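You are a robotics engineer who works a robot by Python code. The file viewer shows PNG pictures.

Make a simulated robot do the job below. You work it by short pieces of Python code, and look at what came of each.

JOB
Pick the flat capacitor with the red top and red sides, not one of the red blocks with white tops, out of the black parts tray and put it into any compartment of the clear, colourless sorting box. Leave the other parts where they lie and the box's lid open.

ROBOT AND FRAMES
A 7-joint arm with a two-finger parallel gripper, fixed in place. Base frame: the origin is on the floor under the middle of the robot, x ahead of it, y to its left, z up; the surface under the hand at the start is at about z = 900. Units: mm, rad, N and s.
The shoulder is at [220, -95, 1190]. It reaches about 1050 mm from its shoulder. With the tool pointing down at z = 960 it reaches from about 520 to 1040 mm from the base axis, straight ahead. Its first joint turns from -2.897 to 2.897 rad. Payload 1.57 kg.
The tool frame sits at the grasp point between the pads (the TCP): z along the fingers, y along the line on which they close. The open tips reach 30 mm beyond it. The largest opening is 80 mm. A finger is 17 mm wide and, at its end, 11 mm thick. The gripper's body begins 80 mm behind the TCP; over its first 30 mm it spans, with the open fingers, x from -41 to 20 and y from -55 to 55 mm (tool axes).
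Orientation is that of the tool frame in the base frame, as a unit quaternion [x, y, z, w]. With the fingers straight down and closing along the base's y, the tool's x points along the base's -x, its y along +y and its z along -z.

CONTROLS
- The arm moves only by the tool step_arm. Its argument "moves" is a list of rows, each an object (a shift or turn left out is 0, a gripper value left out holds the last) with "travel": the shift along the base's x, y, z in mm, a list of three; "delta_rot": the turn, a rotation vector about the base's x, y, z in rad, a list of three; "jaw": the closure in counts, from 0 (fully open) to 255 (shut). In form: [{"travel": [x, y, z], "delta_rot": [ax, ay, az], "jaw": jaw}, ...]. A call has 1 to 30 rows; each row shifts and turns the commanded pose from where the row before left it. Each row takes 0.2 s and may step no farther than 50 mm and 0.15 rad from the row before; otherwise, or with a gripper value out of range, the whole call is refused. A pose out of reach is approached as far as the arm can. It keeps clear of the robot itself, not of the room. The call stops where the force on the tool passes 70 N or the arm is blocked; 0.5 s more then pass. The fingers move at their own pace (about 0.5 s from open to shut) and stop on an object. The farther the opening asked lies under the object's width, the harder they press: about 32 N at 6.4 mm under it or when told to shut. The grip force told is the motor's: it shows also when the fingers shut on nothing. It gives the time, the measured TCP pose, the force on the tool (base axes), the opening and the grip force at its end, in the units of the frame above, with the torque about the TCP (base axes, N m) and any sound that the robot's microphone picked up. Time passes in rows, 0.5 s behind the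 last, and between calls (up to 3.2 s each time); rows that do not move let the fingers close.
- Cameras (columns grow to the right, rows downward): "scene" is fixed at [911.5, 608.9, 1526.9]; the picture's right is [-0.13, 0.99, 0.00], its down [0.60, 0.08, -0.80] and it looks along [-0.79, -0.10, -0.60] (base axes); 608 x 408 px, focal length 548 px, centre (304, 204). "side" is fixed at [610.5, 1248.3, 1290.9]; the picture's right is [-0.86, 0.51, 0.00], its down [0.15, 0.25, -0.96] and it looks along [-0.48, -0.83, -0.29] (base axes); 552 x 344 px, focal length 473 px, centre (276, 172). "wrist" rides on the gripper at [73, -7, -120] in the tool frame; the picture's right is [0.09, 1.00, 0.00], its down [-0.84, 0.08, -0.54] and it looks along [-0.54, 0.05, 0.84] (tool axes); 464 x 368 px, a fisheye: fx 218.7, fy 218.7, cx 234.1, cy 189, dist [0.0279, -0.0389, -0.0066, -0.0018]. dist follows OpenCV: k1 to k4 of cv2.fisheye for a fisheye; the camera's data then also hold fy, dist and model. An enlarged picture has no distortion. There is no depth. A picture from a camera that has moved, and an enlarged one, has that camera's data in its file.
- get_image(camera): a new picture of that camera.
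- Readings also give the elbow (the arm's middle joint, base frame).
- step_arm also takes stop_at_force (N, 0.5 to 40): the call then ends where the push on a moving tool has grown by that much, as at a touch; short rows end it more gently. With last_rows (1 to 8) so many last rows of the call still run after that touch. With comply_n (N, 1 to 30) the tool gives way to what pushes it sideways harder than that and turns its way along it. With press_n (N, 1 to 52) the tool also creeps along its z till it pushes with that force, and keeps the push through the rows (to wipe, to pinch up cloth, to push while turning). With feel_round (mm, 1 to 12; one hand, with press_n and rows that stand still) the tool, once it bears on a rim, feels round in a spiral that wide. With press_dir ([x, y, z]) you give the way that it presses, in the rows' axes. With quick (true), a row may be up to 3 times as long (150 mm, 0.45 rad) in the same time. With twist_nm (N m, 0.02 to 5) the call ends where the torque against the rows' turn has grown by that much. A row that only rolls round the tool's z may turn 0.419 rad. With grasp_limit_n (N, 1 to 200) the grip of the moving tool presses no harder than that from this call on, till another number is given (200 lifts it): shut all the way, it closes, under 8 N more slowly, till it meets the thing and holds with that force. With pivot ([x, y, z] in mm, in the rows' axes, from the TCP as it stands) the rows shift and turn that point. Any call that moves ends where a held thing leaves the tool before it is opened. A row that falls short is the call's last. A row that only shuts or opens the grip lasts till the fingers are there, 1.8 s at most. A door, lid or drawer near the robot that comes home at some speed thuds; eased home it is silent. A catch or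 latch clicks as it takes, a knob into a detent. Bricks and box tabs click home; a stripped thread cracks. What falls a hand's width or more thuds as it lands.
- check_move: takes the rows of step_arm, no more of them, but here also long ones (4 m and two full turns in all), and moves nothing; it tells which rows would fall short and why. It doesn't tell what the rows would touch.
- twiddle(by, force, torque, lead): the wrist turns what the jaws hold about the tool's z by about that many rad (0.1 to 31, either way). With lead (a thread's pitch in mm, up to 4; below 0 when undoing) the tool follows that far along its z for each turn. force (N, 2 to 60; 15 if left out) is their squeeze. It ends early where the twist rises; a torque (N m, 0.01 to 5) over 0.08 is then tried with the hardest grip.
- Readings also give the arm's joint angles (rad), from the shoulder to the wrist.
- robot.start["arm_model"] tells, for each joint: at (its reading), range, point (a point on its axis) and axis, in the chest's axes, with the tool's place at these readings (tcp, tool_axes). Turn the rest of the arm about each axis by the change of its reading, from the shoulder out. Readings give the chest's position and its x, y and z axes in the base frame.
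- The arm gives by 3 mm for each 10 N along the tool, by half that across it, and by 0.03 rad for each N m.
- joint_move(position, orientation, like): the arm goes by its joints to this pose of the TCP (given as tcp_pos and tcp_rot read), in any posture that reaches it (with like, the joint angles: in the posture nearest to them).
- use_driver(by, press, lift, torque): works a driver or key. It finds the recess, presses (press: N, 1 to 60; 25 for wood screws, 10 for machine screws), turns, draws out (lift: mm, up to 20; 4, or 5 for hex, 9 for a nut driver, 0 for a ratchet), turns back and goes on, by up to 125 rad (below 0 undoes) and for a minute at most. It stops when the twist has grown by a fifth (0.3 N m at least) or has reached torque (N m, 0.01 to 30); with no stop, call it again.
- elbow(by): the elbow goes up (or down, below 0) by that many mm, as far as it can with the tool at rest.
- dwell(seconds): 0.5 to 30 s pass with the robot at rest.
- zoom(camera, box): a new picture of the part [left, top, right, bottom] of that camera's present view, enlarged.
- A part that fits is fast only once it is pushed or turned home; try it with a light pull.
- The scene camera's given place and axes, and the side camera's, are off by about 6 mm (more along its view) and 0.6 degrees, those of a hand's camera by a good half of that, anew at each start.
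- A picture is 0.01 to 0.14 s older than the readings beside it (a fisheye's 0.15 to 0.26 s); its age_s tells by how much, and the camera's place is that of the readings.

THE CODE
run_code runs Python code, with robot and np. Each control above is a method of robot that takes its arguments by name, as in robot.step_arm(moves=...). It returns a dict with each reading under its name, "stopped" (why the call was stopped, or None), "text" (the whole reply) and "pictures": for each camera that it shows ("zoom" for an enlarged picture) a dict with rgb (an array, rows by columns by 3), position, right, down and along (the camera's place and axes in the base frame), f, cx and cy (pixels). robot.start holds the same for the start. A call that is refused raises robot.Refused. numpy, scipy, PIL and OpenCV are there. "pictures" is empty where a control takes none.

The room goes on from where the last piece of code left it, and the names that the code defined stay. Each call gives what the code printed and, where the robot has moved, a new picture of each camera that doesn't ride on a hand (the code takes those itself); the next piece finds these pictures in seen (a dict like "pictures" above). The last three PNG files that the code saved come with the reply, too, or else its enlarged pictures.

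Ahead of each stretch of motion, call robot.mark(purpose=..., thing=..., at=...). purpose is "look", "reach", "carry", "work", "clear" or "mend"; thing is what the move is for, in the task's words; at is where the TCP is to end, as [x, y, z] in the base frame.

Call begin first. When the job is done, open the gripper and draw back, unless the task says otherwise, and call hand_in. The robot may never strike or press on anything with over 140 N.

Request:
begin()

```text
The code runs in /workdir/runs/start0.
time_s: 0.0
tcp_pos: [158.0, 432.3, 1244.0]
tcp_rot: [0.0, 1.0, 0.001, 0.0]
contact_force: [0.4, -0.3, -0.3]
torque: [0.02, 0.03, 0.03]
opening: 80.1
grip_force: 0.1
joint angles: [-1.689, 0.293, -0.002, 1.71, -0.379, 1.344, 1.311]
elbow: [199.2, 66.2, 1594.2]
chest position: [221.3, 0.7, 1190.1]
chest axes: [[1.0, 0.0, -0.0006], [0.0, 1.0, -0.0004], [0.0006, 0.0004, 1.0]]
at 0 s; pictures: scene, side
```

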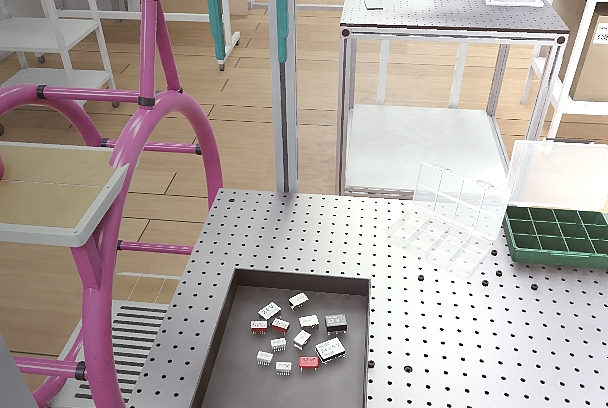

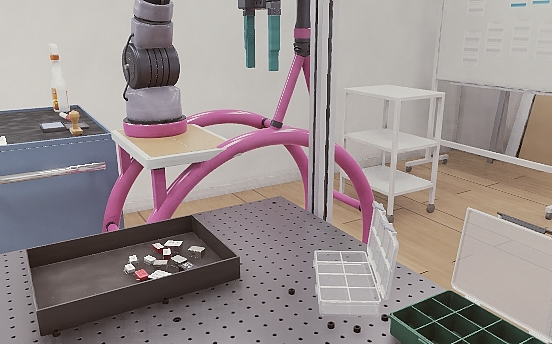

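```python
from PIL import Image
print(robot.start.keys())
print(robot.start['arm_model'])
for k,v in robot.start['pictures'].items():
    print(k,{a:b for a,b in v.items() if a!='rgb'})
z1=robot.zoom(camera='scene',box=[240,280,360,390])
z2=robot.zoom(camera='side',box=[115,225,215,295])
w=robot.get_image(camera='wrist')
print(z1['text']); print(w['text'])
for n,z in (('z1',z1),('z2',z2)):
    p=z['pictures']['zoom']; print({a:b for a,b in p.items() if a!='rgb'}, p['rgb'].shape)
    Image.fromarray(p['rgb']).save(n+'.png')
p=w['pictures']['wrist']; print({a:b for a,b in p.items() if a!='rgb'})
Image.fromarray(p['rgb']).save('w.png')
```

```text
dict_keys(['stopped', 'text', 'time_s', 'tcp_pos', 'tcp_rot', 'contact_force', 'torque', 'opening', 'grip_force', 'joint angles', 'elbow', 'chest position', 'chest axes', 'pictures', 'arm_model'])
{'at': [-1.69018, 0.29287, -0.0014, 1.7106, -0.37804, 1.34321, 1.31022], 'range': [[-2.86234, 2.86234], [-1.46608, 2.05949], [-2.56563, 2.56563], [0.03491, 2.56563], [-2.86234, 2.86234], [-2.86234, 2.86234], [-3.00197, 3.00197]], 'point': [[-0.6, -95.4, -149.4], [-0.7, -95.5, 0.6], [-5.2, -58.2, 125.4], [-20.4, 67.5, 405.0], [-35.6, 195.5, 390.2], [-63.5, 431.9, 280.4], [-63.5, 431.9, 210.4]], 'axis': [[0.0006, 0.0004, -1.0], [-0.9929, -0.1191, -0.0006], [-0.0349, 0.2862, 0.9575], [-0.993, -0.1178, -0.001], [-0.1065, 0.9018, -0.4189], [-0.8364, 0.2233, -0.5006], [0.0006, 0.0005, -1.0]], 'slides': [False, False, False, False, False, False, False], 'tcp': [-63.4, 432.0, 55.4], 'tool_axes': [[-1.0, -0.0001, -0.0006], [-0.0001, 1.0, 0.0005], [0.0006, 0.0005, -1.0]]}
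scene {'position': array([ 911.5,  608.9, 1526.9]), 'right': array([-0.1272,  0.9919,  0.    ]), 'down': array([ 0.5954,  0.0764, -0.7998]), 'along': array([-0.7933, -0.1017, -0.6002]), 'f': 547.9, 'cx': 304.0, 'cy': 204.0, 'age_s': 0.089}
wrist {'position': array([  86.2,  426.5, 1365.7]), 'right': array([-0.0916,  0.9958, -0.0023]), 'down': array([0.8374, 0.0783, 0.541 ]), 'along': array([ 0.5389,  0.0477, -0.8411]), 'f': 218.7, 'cx': 234.1, 'cy': 189.0, 'fy': 218.7, 'dist': array([ 0.0279, -0.0389, -0.0066, -0.0018]), 'model': 'fisheye', 'age_s': 0.194}
side {'position': array([ 610.5, 1248.3, 1290.9]), 'right': array([-0.8627,  0.5056,  0.    ]), 'down': array([ 0.1455,  0.2482, -0.9577]), 'along': array([-0.4843, -0.8263, -0.2877]), 'f': 472.6, 'cx': 276.0, 'cy': 172.0, 'age_s': 0.054}
3.71 times; it has an f, cx and cy of its own
taken
{'position': array([ 911.5,  608.9, 1526.9]), 'right': array([-0.1272,  0.9919,  0.    ]), 'down': array([ 0.5954,  0.0764, -0.7998]), 'along': array([-0.7933, -0.1017, -0.6002]), 'f': 2032.4, 'cx': 318.8, 'cy': -281.9, 'age_s': 0.089} (408, 608, 3)
{'position': array([ 610.5, 1248.3, 1290.9]), 'right': array([-0.8627,  0.5056,  0.    ]), 'down': array([ 0.1455,  0.2482, -0.9577]), 'along': array([-0.4843, -0.8263, -0.2877]), 'f': 2322.3, 'cx': 821.5, 'cy': -260.5, 'age_s': 0.054} (344, 552, 3)
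{'position': array([  86.2,  426.5, 1365.7]), 'right': array([-0.0916,  0.9958, -0.0023]), 'down': array([0.8374, 0.0783, 0.541 ]), 'along': array([ 0.5389,  0.0477, -0.8411]), 'f': 218.7, 'cx': 234.1, 'cy': 189.0, 'fy': 218.7, 'dist': array([ 0.0279, -0.0389, -0.0066, -0.0018]), 'model': 'fisheye', 'age_s': 0.194}
at 0 s; pictures: z1.png, z2.png, w.png
```

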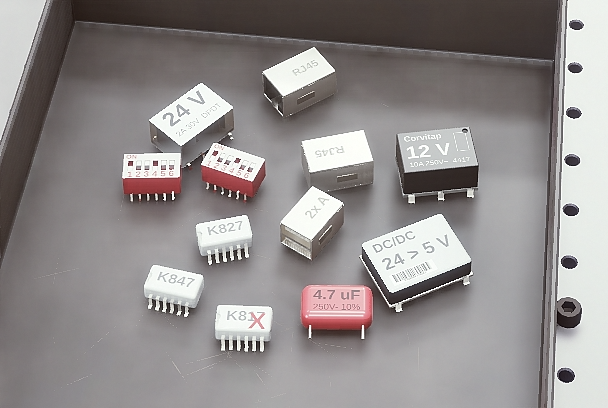

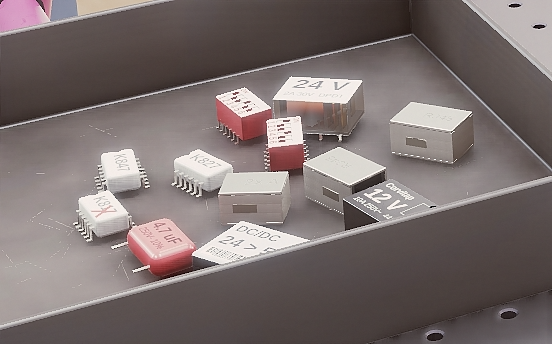

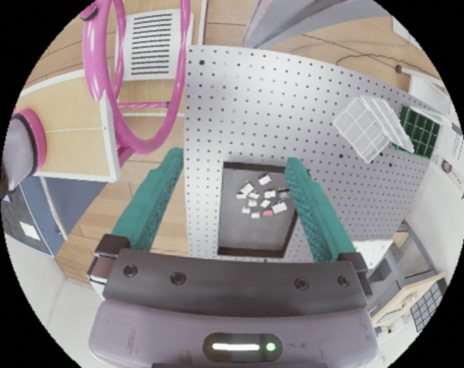

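```python
def zz(cam,box,name):
    z=robot.zoom(camera=cam,box=box); p=z['pictures']['zoom']
    im=Image.fromarray(p['rgb']); im=im.resize((im.width*2,im.height*2),Image.BICUBIC); im.save(name+'.png'); print(name,z['text'],p['f'],p['cx'],p['cy'],p['rgb'].shape)
    return p
A=zz('scene',[270,330,360,390],'a')
B=zz('side',[115,250,195,300],'b')
C=zz('wrist',[230,175,308,237],'c')
```

```text
a 6.76 times; it has an f, cx and cy of its own 3701.7 229.7 -849.9 (408, 608, 3)
b 6.88 times; it has an f, cx and cy of its own 3251.3 1108.5 -536.6 (344, 552, 3)
c 5.65 times; it has an f, cx and cy of its own 1236.4 23.4 130.1 (464, 464, 3)
at 0 s; pictures: a.png, b.png, c.png
```

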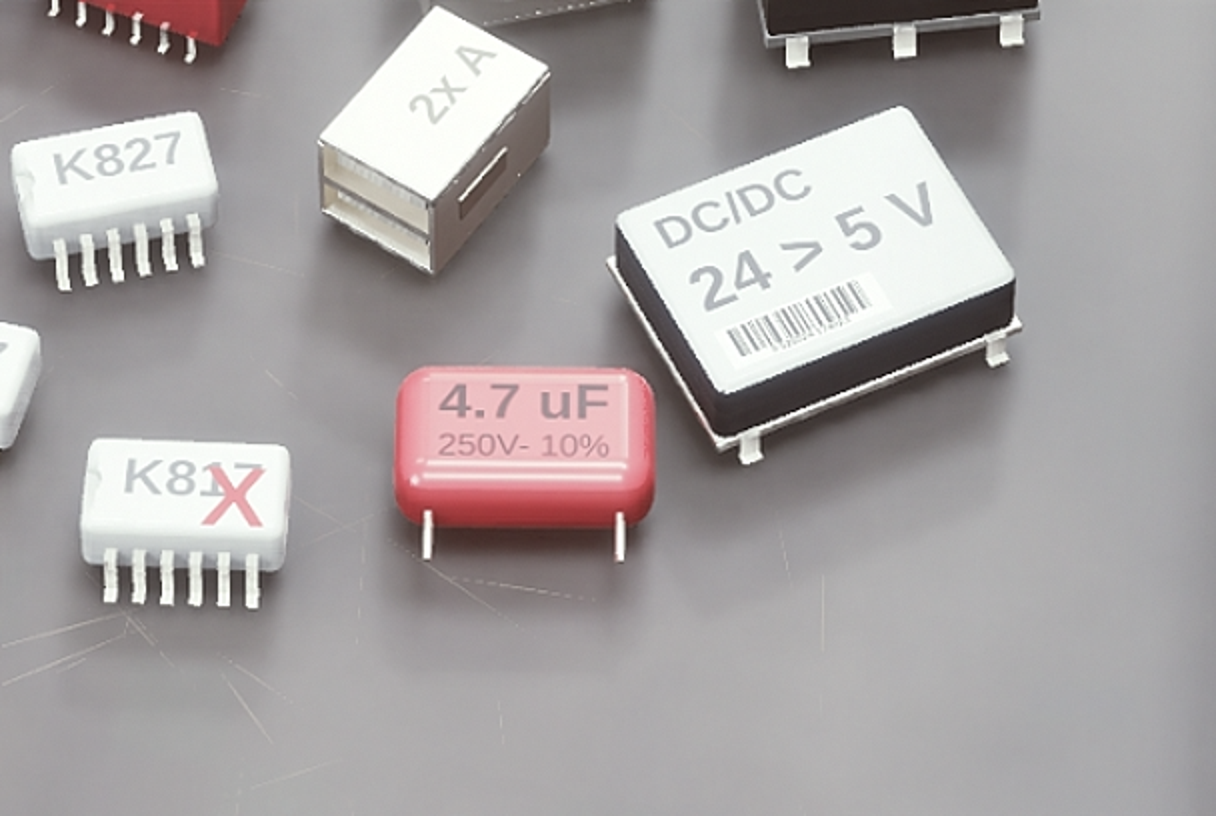

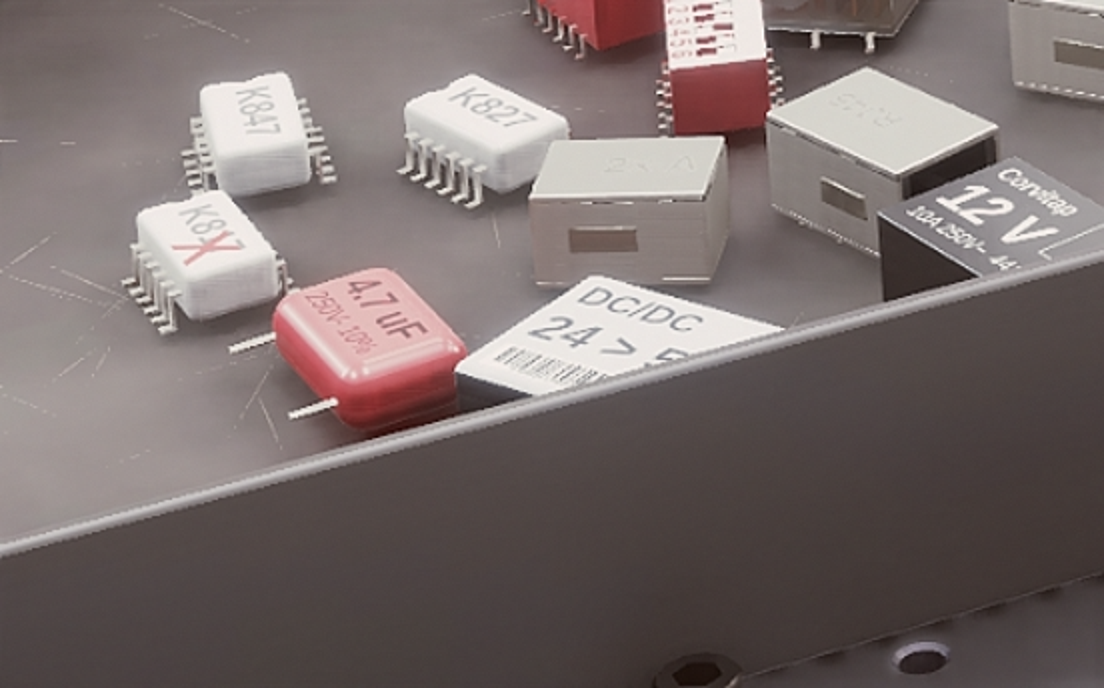

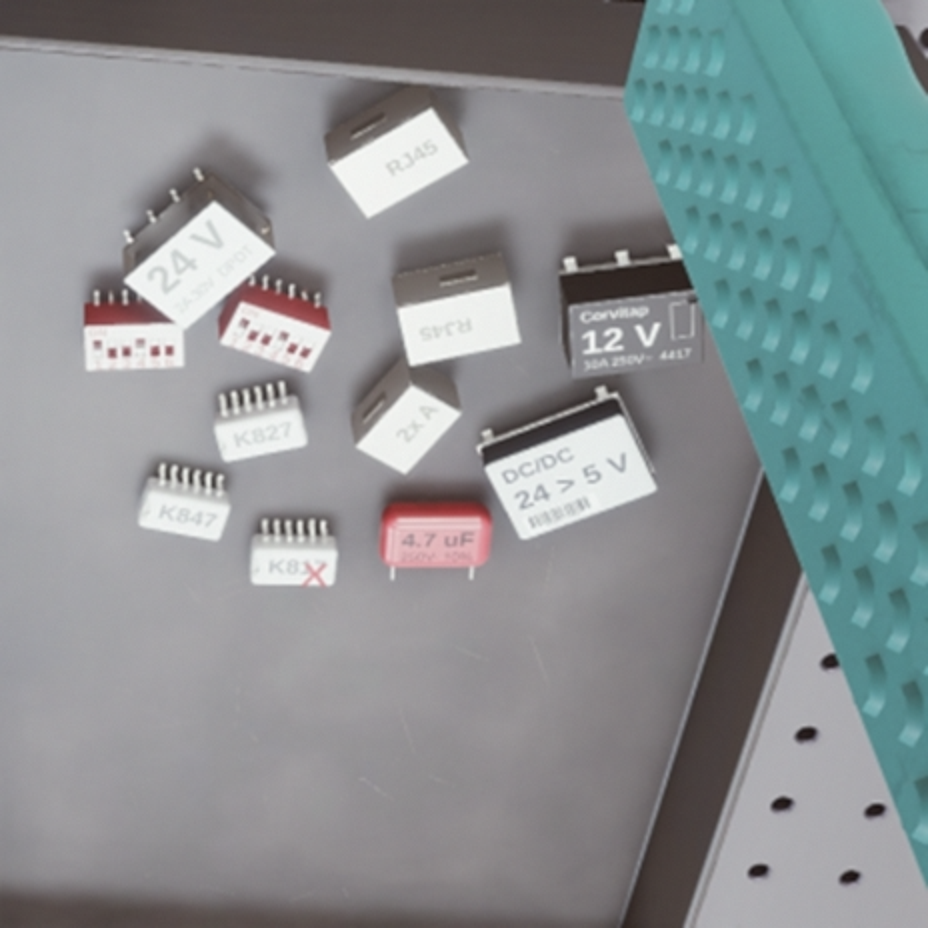

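```python
def ray(p,u,v,s=2):
    u=(u+0.5)/s-0.5; v=(v+0.5)/s-0.5
    d=np.array(p['along'])+np.array(p['right'])*(u-p['cx'])/p['f']+np.array(p['down'])*(v-p['cy'])/p['f']
    return np.array(p['position'],float), d/np.linalg.norm(d)
def tri(rs):
    M=np.zeros((3,3)); b=np.zeros(3)
    for o,d in rs:
        P=np.eye(3)-np.outer(d,d); M+=P; b+=P@o
    x=np.linalg.solve(M,b)
    return x,[round(float(np.linalg.norm(np.cross(x-o,d))),1) for o,d in rs]
def onz(r,z):
    o,d=r; return o+d*(z-o[2])/d[2]
np.set_printoptions(precision=1,suppress=True)
print({a:b for a,b in C.items() if a!='rgb'})
pts={'captop':((525,415),(368,322),(437,545)),
 'lead1':((427,558),(231,350),(392,579)),
 'lead2':((620,559),(290,416),(472,579)),
 'X':((234,496),(213,247),(314,574)),
 'dcdc_tl':((616,217),(593,276),(484,467)),
 'usb_fr':((431,203),(530,196),(405,473)),
 'usb_fl':((320,140),(553,141),(356,440)),
 'usb_br':((549,68),(708,198),(460,410)),
 }
for k,(a,b,c) in pts.items():
    ra,rb,rc=ray(A,*a),ray(B,*b),ray(C,*c)
    print(k,tri([ra,rb,rc]),'AB',tri([ra,rb]),'AC',tri([ra,rc]),'BC',tri([rb,rc]))
D=zz('scene',[365,155,545,290],'d')
E=zz('side',[280,195,440,325],'e')
F=zz('wrist',[325,85,425,170],'f')
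```

```text
{'position': array([  86.2,  426.5, 1365.7]), 'right': array([-0.1,  1. , -0. ]), 'down': array([0.8, 0.1, 0.5]), 'along': array([ 0.5,  0. , -0.8]), 'f': 1236.4, 'cx': 23.4, 'cy': 130.1, 'age_s': 0.194}
captop (array([450. , 552.8, 913.8]), [3.5, 3.7, 3.5]) AB (array([453.7, 556.7, 919.1]), [0.2, 0.2]) AC (array([448.1, 553.6, 910.9]), [2.5, 2.5]) BC (array([449.8, 549.7, 913.2]), [2.8, 2.8])
lead1 (array([464.5, 544.9, 909.9]), [3.5, 3.8, 3.5]) AB (array([468.1, 548.8, 915.2]), [0.4, 0.4]) AC (array([462.9, 545.8, 906.6]), [2.3, 2.3]) BC (array([464.1, 541.8, 909.7]), [2.8, 2.8])
lead2 (array([462.5, 563.9, 910.1]), [3.4, 3.7, 3.5]) AB (array([466.1, 567.6, 915.4]), [0.2, 0.2]) AC (array([460.9, 564.8, 906.9]), [2.3, 2.3]) BC (array([462.1, 560.9, 909.8]), [2.8, 2.8])
X (array([461.8, 525.3, 913.3]), [3.5, 3.7, 3.4]) AB (array([465.3, 529.3, 918.5]), [0.7, 0.7]) AC (array([460.4, 526.1, 909.8]), [2.3, 2.3]) BC (array([461.1, 522.3, 913.3]), [2.7, 2.7])
dcdc_tl (array([425.2, 559. , 915.4]), [3.7, 3.9, 3.6]) AB (array([429.3, 563. , 920.9]), [0.3, 0.3]) AC (array([423.4, 560. , 912.1]), [2.5, 2.5]) BC (array([424.6, 555.8, 915.2]), [2.8, 2.8])
usb_fr (array([427.1, 540.4, 917.6]), [3.5, 4.0, 3.6]) AB (array([431.3, 544.4, 923. ]), [0.6, 0.6]) AC (array([425.4, 541.4, 914. ]), [2.2, 2.2]) BC (array([426.4, 537.4, 917.7]), [3.0, 3.0])
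usb_fl (array([419.9, 527.7, 917. ]), [3.7, 4.7, 4.1]) AB (array([424.8, 532.1, 923.1]), [0.6, 0.6]) AC (array([417.9, 528.9, 912.9]), [2.1, 2.1]) BC (array([419.2, 524.6, 917.2]), [3.7, 3.7])
usb_br (array([408.3, 550.1, 917.2]), [3.7, 3.8, 3.5]) AB (array([412.5, 554.2, 922.5]), [0.3, 0.3]) AC (array([406.5, 551.1, 913.9]), [2.5, 2.5]) BC (array([407.7, 546.9, 917. ]), [2.7, 2.7])
d 3.02 times; it has an f, cx and cy of its own 1656.0 -152.4 148.1 (408, 608, 3)
e 2.65 times; it has an f, cx and cy of its own 1250.5 53.7 -60.9 (344, 552, 3)
f 2.17 times; it has an f, cx and cy of its own 474.5 -209.2 437.1 (464, 464, 3)
at 0 s; pictures: d.png, e.png, f.png
```

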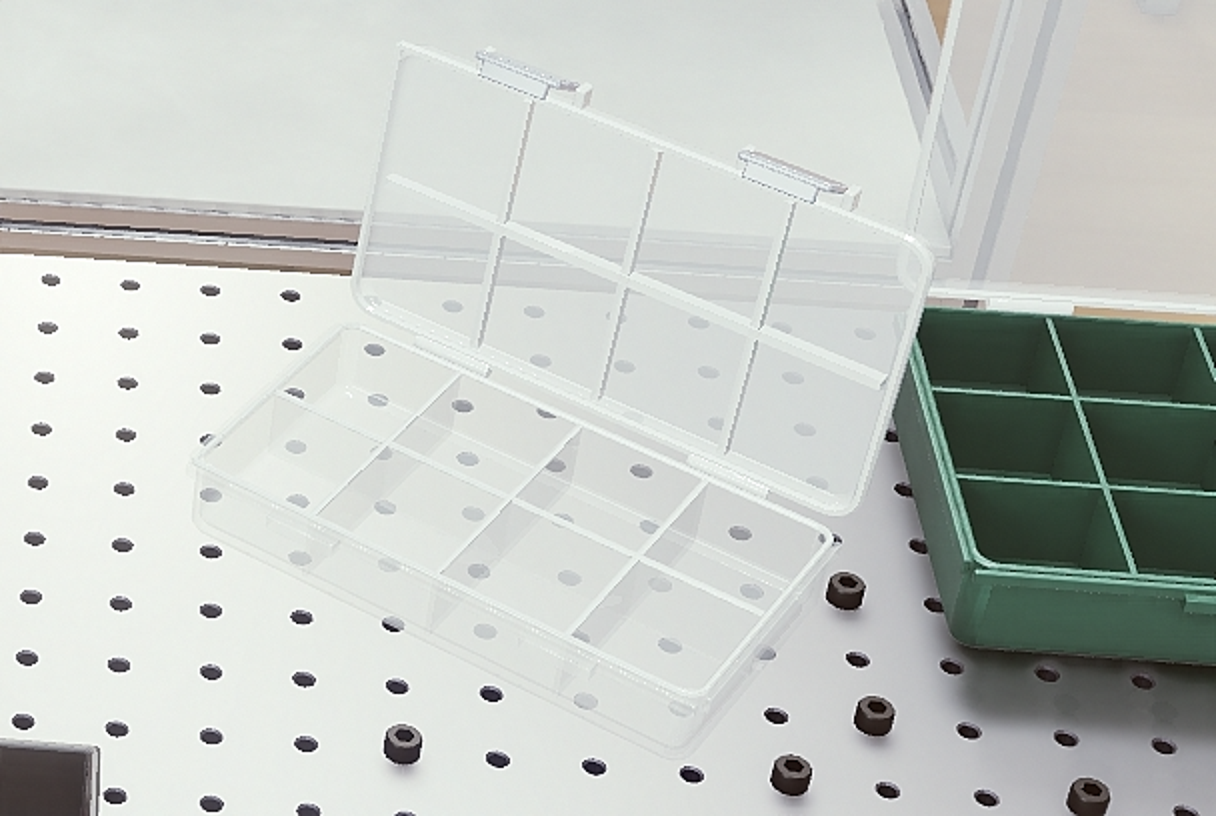

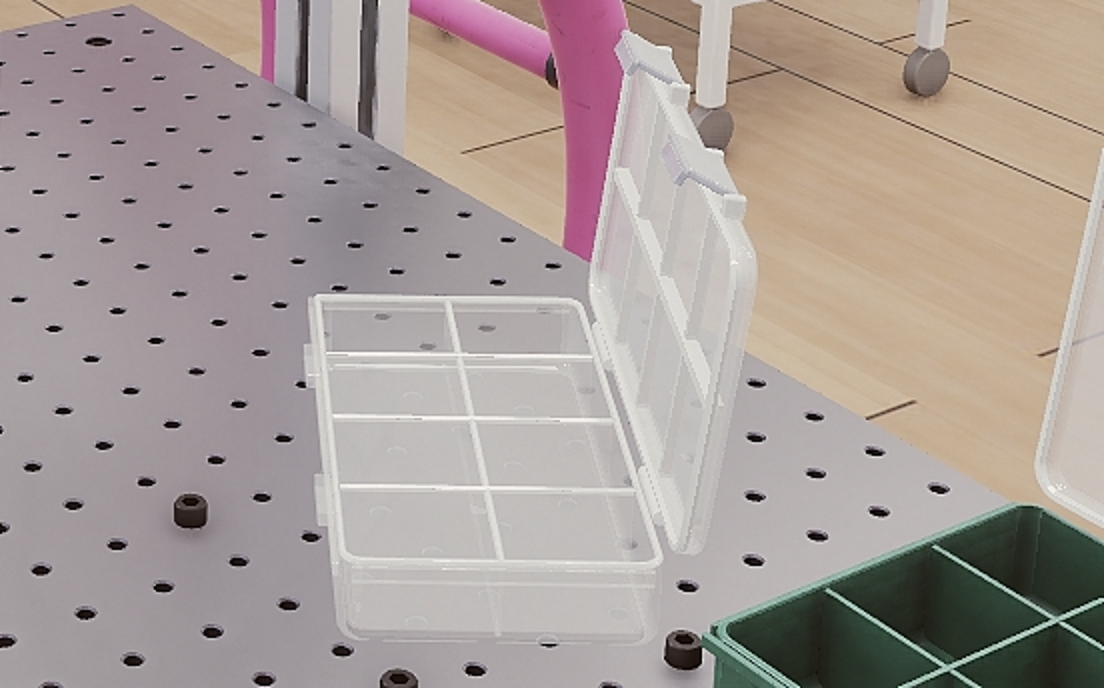

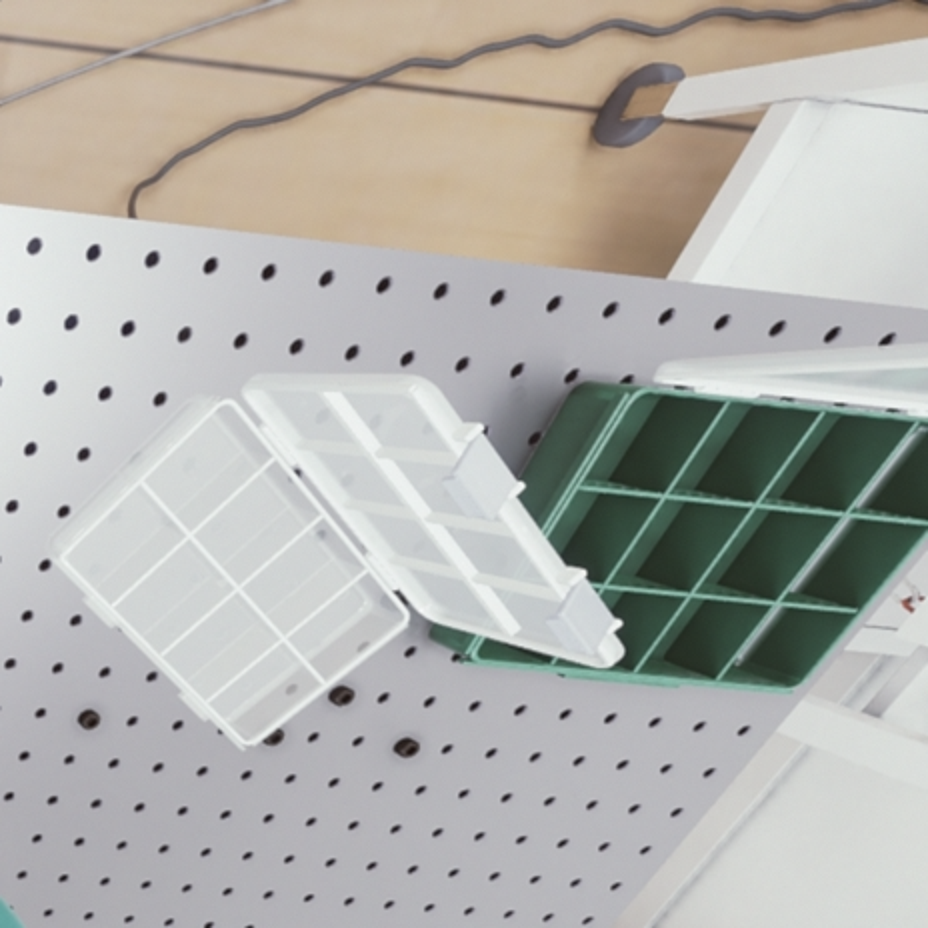

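```python
bp={'c1':((386,443),(459,354),(190,535)),'c2':((508,497),(473,419),(237,587)),'c3':((638,556),(488,488),(284,637)),
'f1':((315,513),(326,353),(111,608)),'f2':((440,573),(333,417),(161,654)),'f3':((572,635),(340,486),(208,700)),
'b1':((460,376),(592,357),(275,460)),'b2':((580,427),(612,421),(323,517)),'b3':((706,481),(636,491),(367,570)),
'c0':((275,392),(448,300),(142,482)),'c4':((768,614),(503,562),(326,683)),
'screw1':((403,736),(190,502),(90,718)),'screw2':((845,583),(684,641),(343,694))}
for k,(a,b,c) in bp.items():
    ra,rb,rc=ray(D,*a),ray(E,*b),ray(F,*c)
    print(k,tri([ra,rb,rc]),'AB',tri([ra,rb]),'AC',tri([ra,rc]))
print('lid', tri([ray(D,925,243),ray(E,742,255)]), tri([ray(D,402,45),ray(E,625,50)]))
G=zz('side',[225,0,345,90],'g')
H=zz('scene',[230,0,350,90],'h')
I=zz('wrist',[140,60,330,260],'i')
```

```text
c1 (array([164.8, 706.6, 928.8]), [4.3, 3.3, 3.3]) AB (array([171.3, 710. , 933.9]), [0.1, 0.1]) AC (array([162.4, 709.1, 925.1]), [2.7, 2.7])
c2 (array([185. , 739.2, 928.1]), [4.6, 3.1, 3.5]) AB (array([191.2, 742.5, 933.5]), [0.7, 0.7]) AC (array([182.8, 741.6, 925.1]), [3.2, 3.2])
c3 (array([205.8, 772.4, 928.2]), [4.8, 3.3, 3.7]) AB (array([212.2, 775.6, 934. ]), [0.7, 0.7]) AC (array([203.6, 775.1, 924.9]), [3.4, 3.4])
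f1 (array([199.5, 685.3, 928.9]), [4.9, 3.2, 3.8]) AB (array([205.8, 689.4, 934.5]), [0.5, 0.5]) AC (array([197.3, 687.4, 925.8]), [3.6, 3.6])
f2 (array([219.5, 718.3, 928.1]), [5.1, 3.8, 4.0]) AB (array([226.3, 722.2, 934.2]), [0.7, 0.7]) AC (array([217.1, 720.8, 924.6]), [3.6, 3.6])
f3 (array([240.3, 751.4, 928.1]), [5.4, 4.0, 4.4]) AB (array([247.2, 755.2, 934.7]), [0.7, 0.7]) AC (array([237.7, 754.2, 924.4]), [3.8, 3.8])
b1 (array([131.3, 729.1, 929.1]), [4.3, 3.1, 3.2]) AB (array([138.1, 732.4, 934.2]), [0.1, 0.1]) AC (array([128.9, 731.8, 925.4]), [2.7, 2.7])
b2 (array([151.7, 761.7, 929. ]), [4.3, 3.1, 3.3]) AB (array([158.2, 764.7, 934.1]), [0.6, 0.6]) AC (array([149.4, 764.3, 925.8]), [2.9, 2.9])
b3 (array([171.9, 794.3, 928.6]), [4.7, 2.9, 3.6]) AB (array([178.1, 797.3, 934.1]), [0.8, 0.8]) AC (array([169.7, 797. , 925.6]), [3.4, 3.4])
c0 (array([145.2, 675.8, 929. ]), [4.1, 3.2, 3.1]) AB (array([151.7, 679.3, 933.9]), [0.0, 0.0]) AC (array([142.8, 678.1, 925.3]), [2.4, 2.4])
c4 (array([225.9, 804.1, 928.3]), [5.1, 3.5, 4.0]) AB (array([232.4, 807.2, 934.5]), [0.9, 0.9]) AC (array([223.7, 807. , 925.2]), [3.6, 3.6])
screw1 (array([262.6, 709.1, 907.9]), [5.1, 4.2, 4.2]) AB (array([269.3, 713.1, 914.6]), [0.5, 0.5]) AC (array([260.1, 711.7, 904. ]), [3.5, 3.5])
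screw2 (array([214.6, 831.9, 922.7]), [8.2, 16.6, 20.9]) AB (array([194.9, 836.3, 915.2]), [1.1, 1.1]) AC (array([225.2, 819.3, 933.9]), [10.4, 10.4])
lid (array([ 184.5,  835.9, 1022.7]), [1.6, 1.6]) (array([ 106.2,  705.7, 1021.4]), [3.1, 3.1])
g 3.82 times; it has an f, cx and cy of its own 1806.3 241.6 657.4 (344, 552, 3)
h 4.53 times; it has an f, cx and cy of its own 2484.0 367.5 924.8 (408, 608, 3)
i 1.96 times; it has an f, cx and cy of its own 428.8 229.3 309.8 (464, 464, 3)
at 0 s; pictures: g.png, h.png, i.png
```

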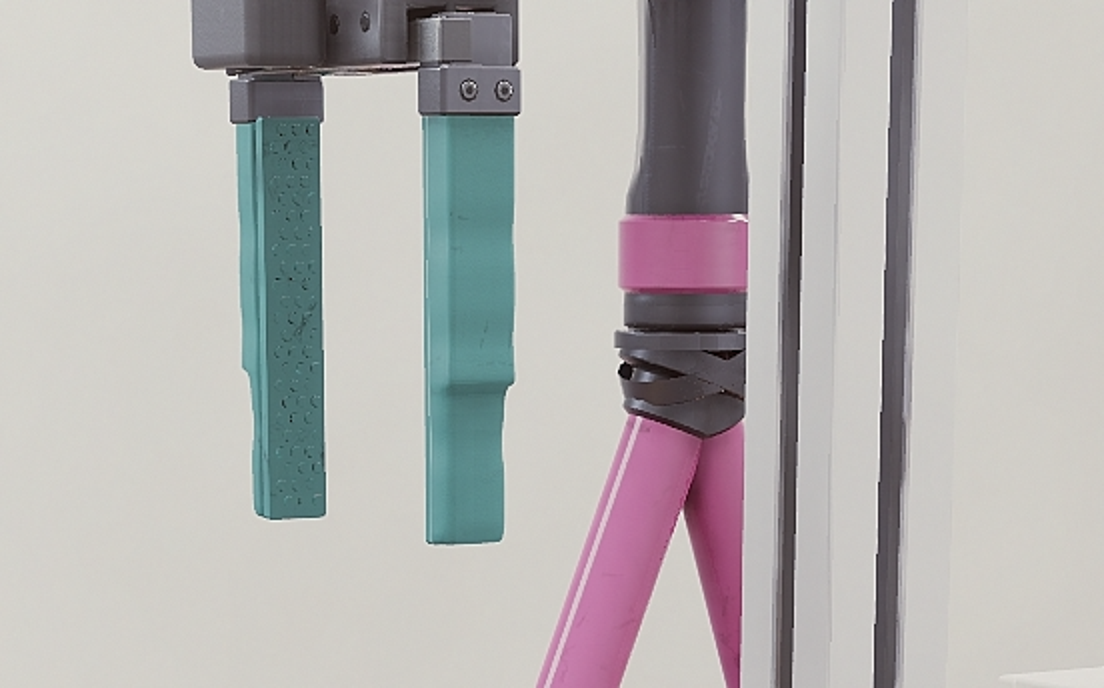

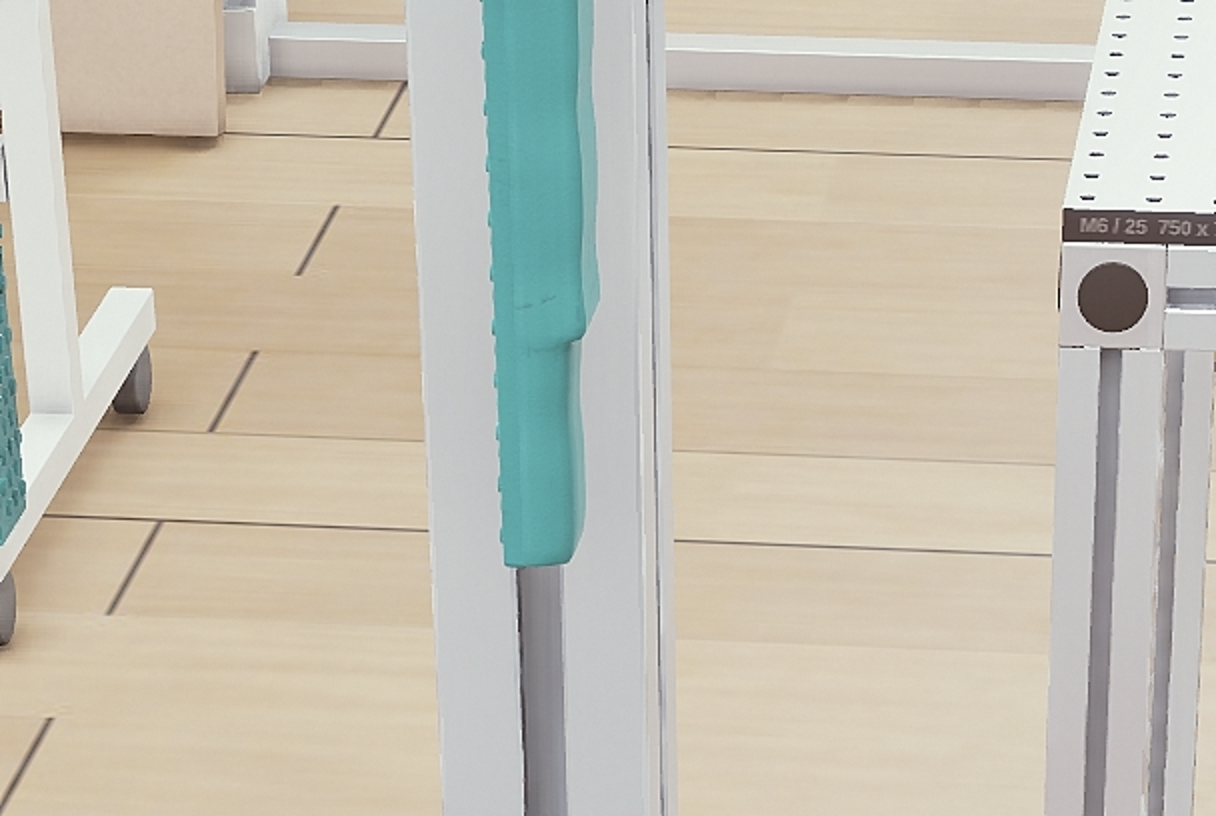

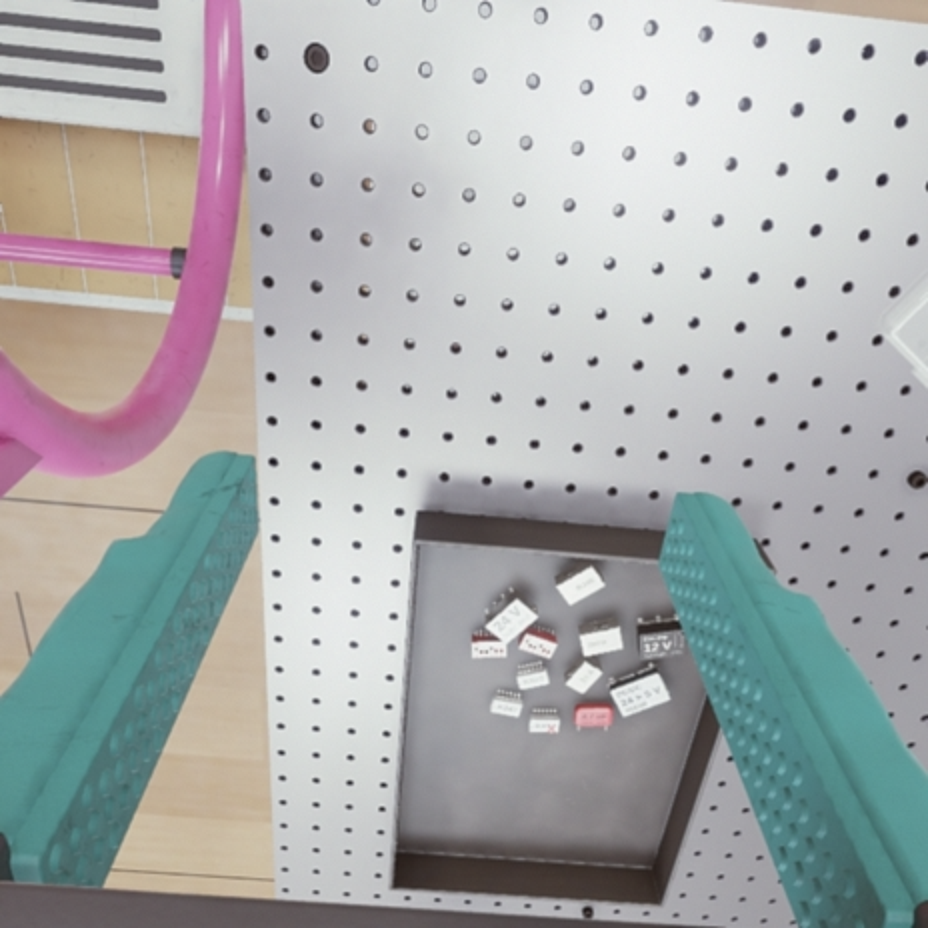

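```python
import cv2
J=zz('wrist',[160,135,210,185],'j')
K=zz('wrist',[270,145,320,195],'k')
L=zz('scene',[200,10,305,80],'l')
```

```text
j 7.91 times; it has an f, cx and cy of its own 1730.9 638.2 474.0 (464, 464, 3)
k 7.91 times; it has an f, cx and cy of its own 1730.9 -273.8 392.4 (464, 464, 3)
l 5.79 times; it has an f, cx and cy of its own 3172.9 602.2 1124.7 (408, 608, 3)
at 0 s; pictures: j.png, k.png, l.png
```

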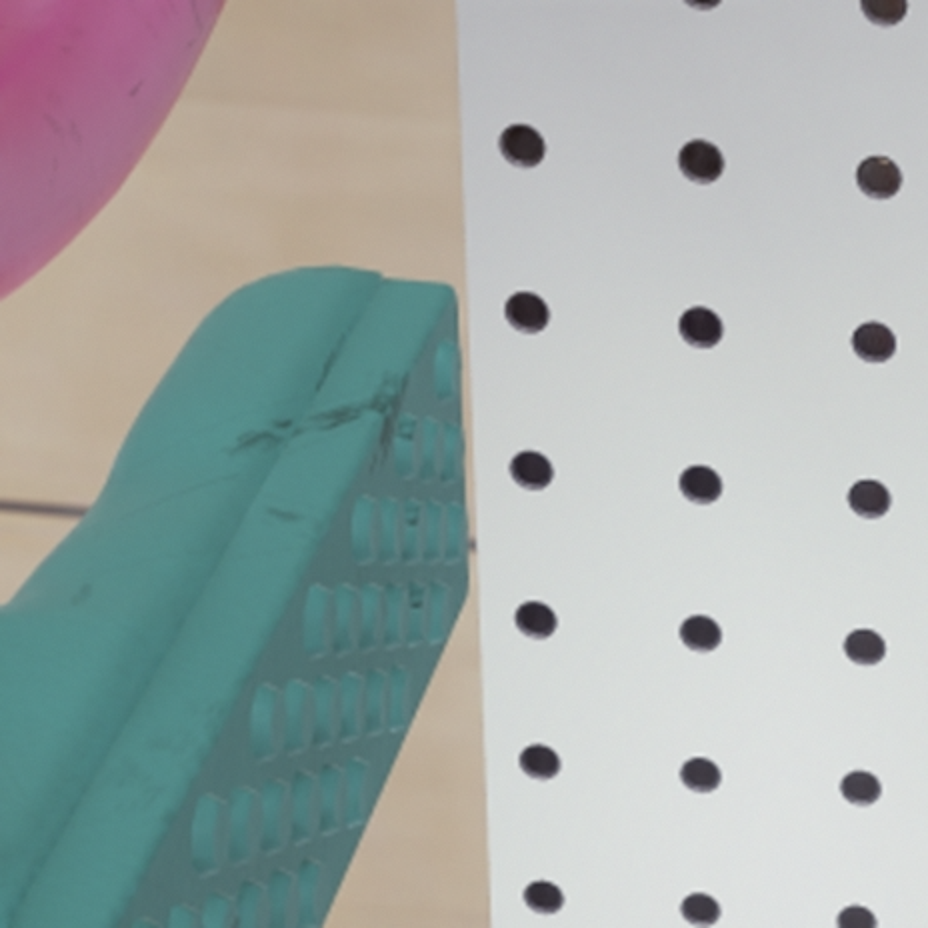

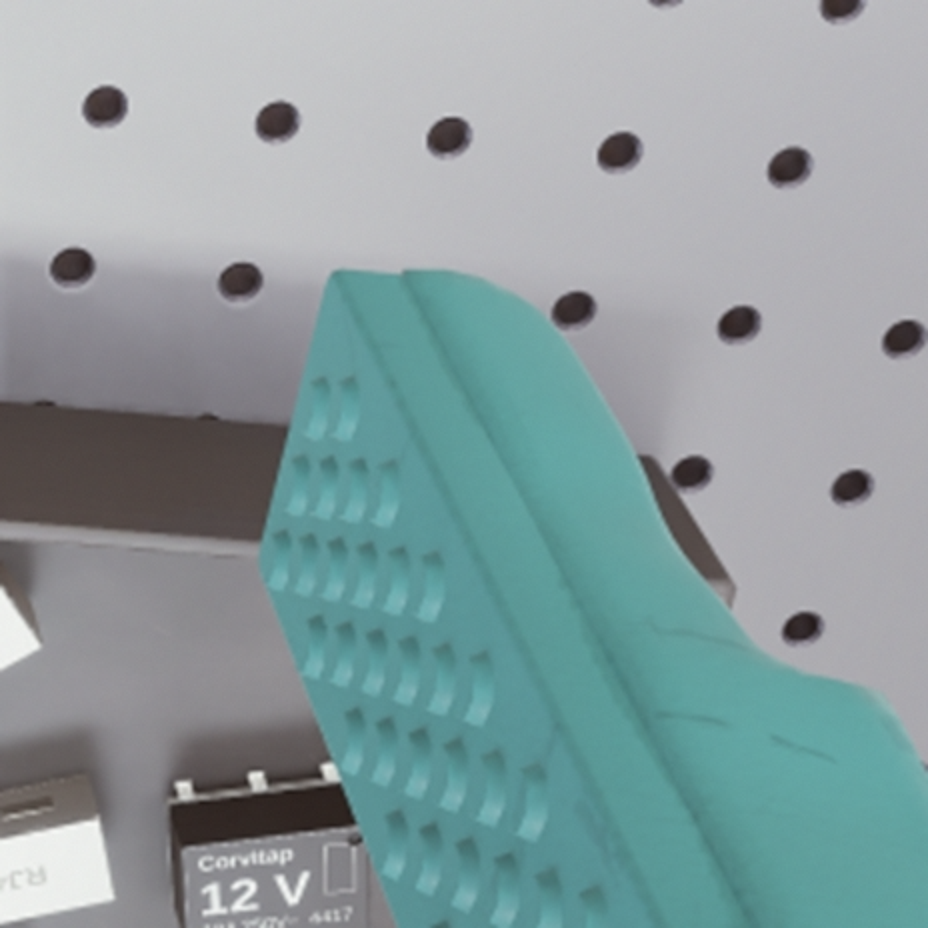

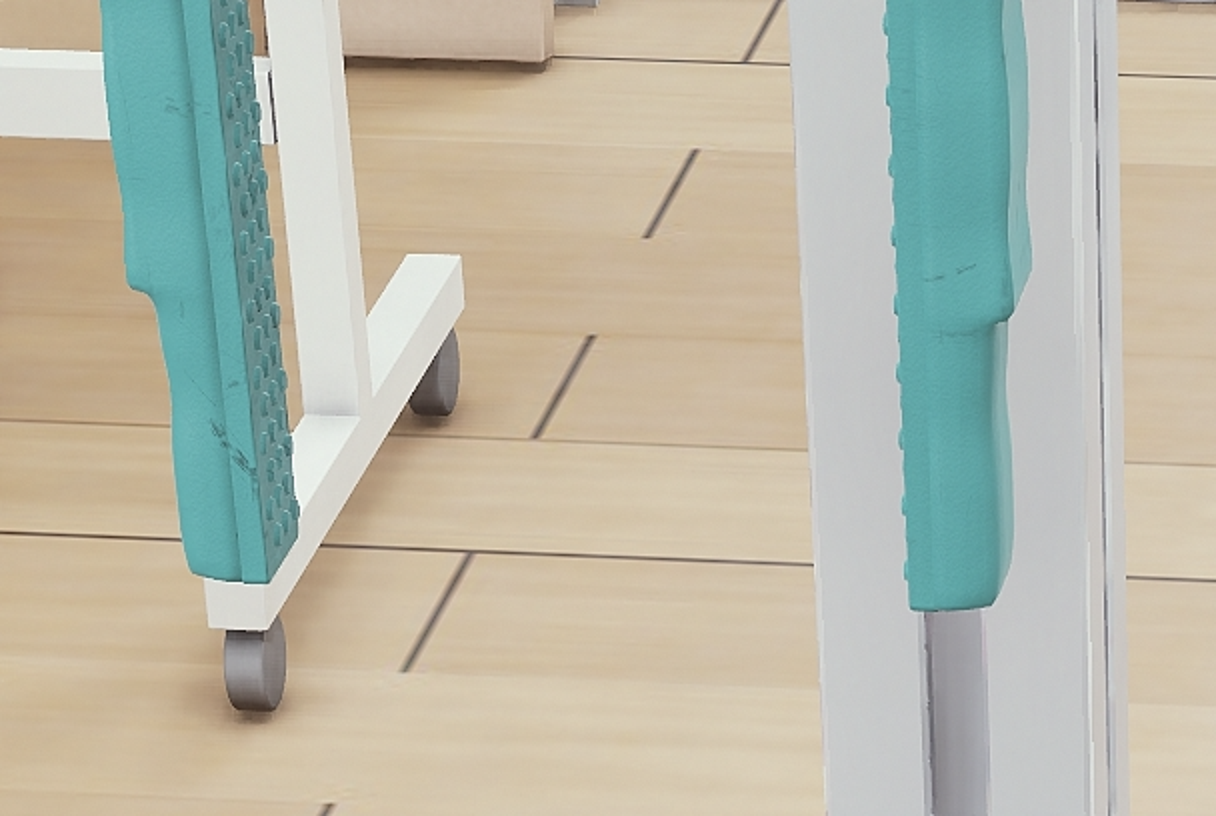

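```python
from scipy.optimize import least_squares
from scipy.spatial.transform import Rotation as Rot
from scipy import ndimage as ndi
def nrm(p,u,v,s=2):
    u=(u+0.5)/s-0.5; v=(v+0.5)/s-0.5
    return np.array([(u-p['cx'])/p['f'],(v-p['cy'])/p['f']])
def Rm(p):
    R=np.array([p['right'],p['down'],p['along']],float).T
    U,_,Vt=np.linalg.svd(R); return U@Vt
def pose(p,c):  # c: 6 correction in camera frame
    R=Rm(p); return np.array(p['position'],float)+R@c[:3], R@Rot.from_rotvec(c[3:]).as_matrix()
def projn(p,c,X):
    o,R=pose(p,c); q=(np.atleast_2d(X)-o)@R; return q[:,:2]/q[:,2:]
obs=[] # (camidx, pic, name, n)
for k,(a,b,c) in pts.items():
    if k in('captop','dcdc_tl'): continue
    obs+= [(0,A,k,nrm(A,*a)),(1,B,k,nrm(B,*b)),(2,C,k,nrm(C,*c))]
for k,(a,b,c) in bp.items():
    obs+= [(0,D,k,nrm(D,*a)),(1,E,k,nrm(E,*b))]
    if k!='screw2': obs+=[(2,F,k,nrm(F,*c))]
known=[(2,J,(149.5,392.3,1214),nrm(J,455,287)),(2,J,(166.5,392.3,1214),nrm(J,469,585)),
(2,K,(149.5,472.4,1214),nrm(K,332,270)),(2,K,(166.5,472.4,1214),nrm(K,259,562)),
(0,L,(166.5,392.3,1214),nrm(L,268,583)),(0,L,(149.5,392.3,1214),nrm(L,298,537)),(0,L,(166.5,472.4,1214),nrm(L,910,611)),
(1,G,(166.5,392.3,1214),nrm(G,271,519)),(1,G,(149.5,392.3,1214),nrm(G,326,516)),(1,G,(166.5,472.4,1214),nrm(G,426,542))]
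names=sorted({o[2] for o in obs})
def rayn(p,c,n):
    o,R=pose(p,c); d=R@np.array([n[0],n[1],1]); return o,d/np.linalg.norm(d)
X0=np.array([tri([rayn(o[1],np.zeros(6),o[3]) for o in obs if o[2]==k])[0] for k in names])
sig=np.array([[4,4,7,.007,.007,.007],[4,4,7,.007,.007,.007],[2,2,3,.004,.004,.004]])
def res(x):
    cs=x[:18].reshape(3,6); X=x[18:].reshape(-1,3); r=[(cs/sig).ravel()]
    for ci,p,k,n in obs: r.append((projn(p,cs[ci],X[names.index(k)])[0]-n)*p['f']/1.0)
    for ci,p,P,n in known:
        d=np.linalg.norm(np.array(P)-p['position']); r.append((projn(p,cs[ci],np.array(P))[0]-n)*d/0.7)
    return np.concatenate(r)
s=least_squares(res,np.r_[np.zeros(18),X0.ravel()],loss='soft_l1',x_scale='jac')
cs=s.x[:18].reshape(3,6)
np.set_printoptions(precision=4,suppress=True); print(cs,s.cost)
np.set_printoptions(precision=1,suppress=True)
for k,X in zip(names,s.x[18:].reshape(-1,3)): print(k,X)
print(s.fun[-20:])
def blobs(p):
    g=cv2.cvtColor(p['rgb'],cv2.COLOR_RGB2GRAY).astype(float)
    bg=cv2.medianBlur(g.astype(np.uint8),31).astype(float)
    m=(g<0.68*bg)&(bg>90)
    lab,n=ndi.label(m); out=[]
    for i,sl in enumerate(ndi.find_objects(lab)):
        mm=ndi.binary_fill_holes(lab[sl]==i+1); a=mm.sum(); h,w=mm.shape
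        if a<10 or a>300 or w>24 or h>20 or a<0.55*h*w: continue
        if sl[0].start==0 or sl[1].start==0 or sl[0].stop==g.shape[0] or sl[1].stop==g.shape[1]: continue
        yy,xx=np.nonzero(mm); out.append((xx.mean()+sl[1].start,yy.mean()+sl[0].start))
    return np.array(out)
tiles=[]
for ci,cam,boxes in ((0,'scene',[[190,180,370,300],[370,280,560,408],[120,290,270,408]]),(1,'side',[[100,280,250,344],[220,200,330,280],[220,270,340,344]]),(2,'wrist',[[190,50,290,150],[270,60,350,150],[320,160,410,240],[185,170,225,260]])):
    for b in boxes:
        p=robot.zoom(camera=cam,box=b)['pictures']['zoom']; bl=blobs(p)
        ns=np.array([nrm(p,u,v,1) for u,v in bl]); P=np.array([onz(rayn(p,cs[ci],n),900) for n in ns])
        tiles.append((ci,p,ns,P))
        ph=[np.angle(np.mean(np.exp(2j*np.pi*P[:,a]/25)))*25/2/np.pi for a in (0,1)]; mg=[abs(np.mean(np.exp(2j*np.pi*P[:,a]/25))) for a in (0,1)]
        print(cam,b,len(bl),np.round(ph,1),np.round(mg,2),P.mean(0))
```

```text
[[-3.0352  1.2297  8.5055  0.0025 -0.0025  0.0097]
 [ 3.0694 -0.874   5.552  -0.0047  0.0017  0.0035]
 [-1.3931 -0.3332 -1.2314  0.     -0.0009  0.0009]] 19.05773754816419
X [458.3 521.4 912.4]
b1 [129.  726.5 926.2]
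b2 [149.4 759.  926.1]
b3 [169.5 791.5 925.8]
c0 [142.7 673.3 926.2]
c1 [162.4 703.9 926. ]
c2 [182.6 736.4 925.5]
c3 [203.6 769.4 925.7]
c4 [223.8 800.9 926. ]
f1 [197.1 682.8 926.6]
f2 [217.4 715.5 925.9]
f3 [238.4 748.4 926.2]
lead1 [461.2 540.9 909.1]
lead2 [459.2 559.8 909.2]
screw1 [260.6 706.1 906.2]
screw2 [185.9 830.3 906.1]
usb_br [405.1 546.5 916.1]
usb_fl [417.3 524.3 916.6]
usb_fr [423.9 536.6 916.6]
[ 0.4 -0.8  0.4  1.1 -0.2 -0.9 -0.5  0.5 -0.   0.6  0.4 -0.5 -1.7  0.1
  0.1 -0.1  1.2 -0.  -0.8 -0.2]
scene [190, 180, 370, 300] 116 [10.1  7.3] [1. 1.] [167.4 464.9 900. ]
scene [370, 280, 560, 408] 90 [9.6 6.5] [1. 1.] [364.  763.2 900. ]
scene [120, 290, 270, 408] 46 [9.5 8.5] [0.5 0.6] [412.6 414.3 900. ]
side [100, 280, 250, 344] 34 [9.9 7. ] [0.8 0.9] [402.3 655.4 900. ]
side [220, 200, 330, 280] 111 [10.9  5.4] [1. 1.] [167.8 487.1 900. ]
side [220, 270, 340, 344] 43 [10.4  6.3] [1.  0.9] [300.5 714.1 900. ]
wrist [190, 50, 290, 150] 66 [12.   8.4] [1. 1.] [184.8 447.  900. ]
wrist [270, 60, 350, 150] 63 [12.1  7.7] [1. 1.] [156.5 599.  900. ]
wrist [320, 160, 410, 240] 167 [10.8  5.9] [1. 1.] [378.4 883.3 900. ]
wrist [185, 170, 225, 260] 59 [8.9 8.6] [0.9 1. ] [515.4 383.7 900. ]
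at 0 s; pictures: 024_zoom.png, 025_zoom.png, 026_zoom.png
```

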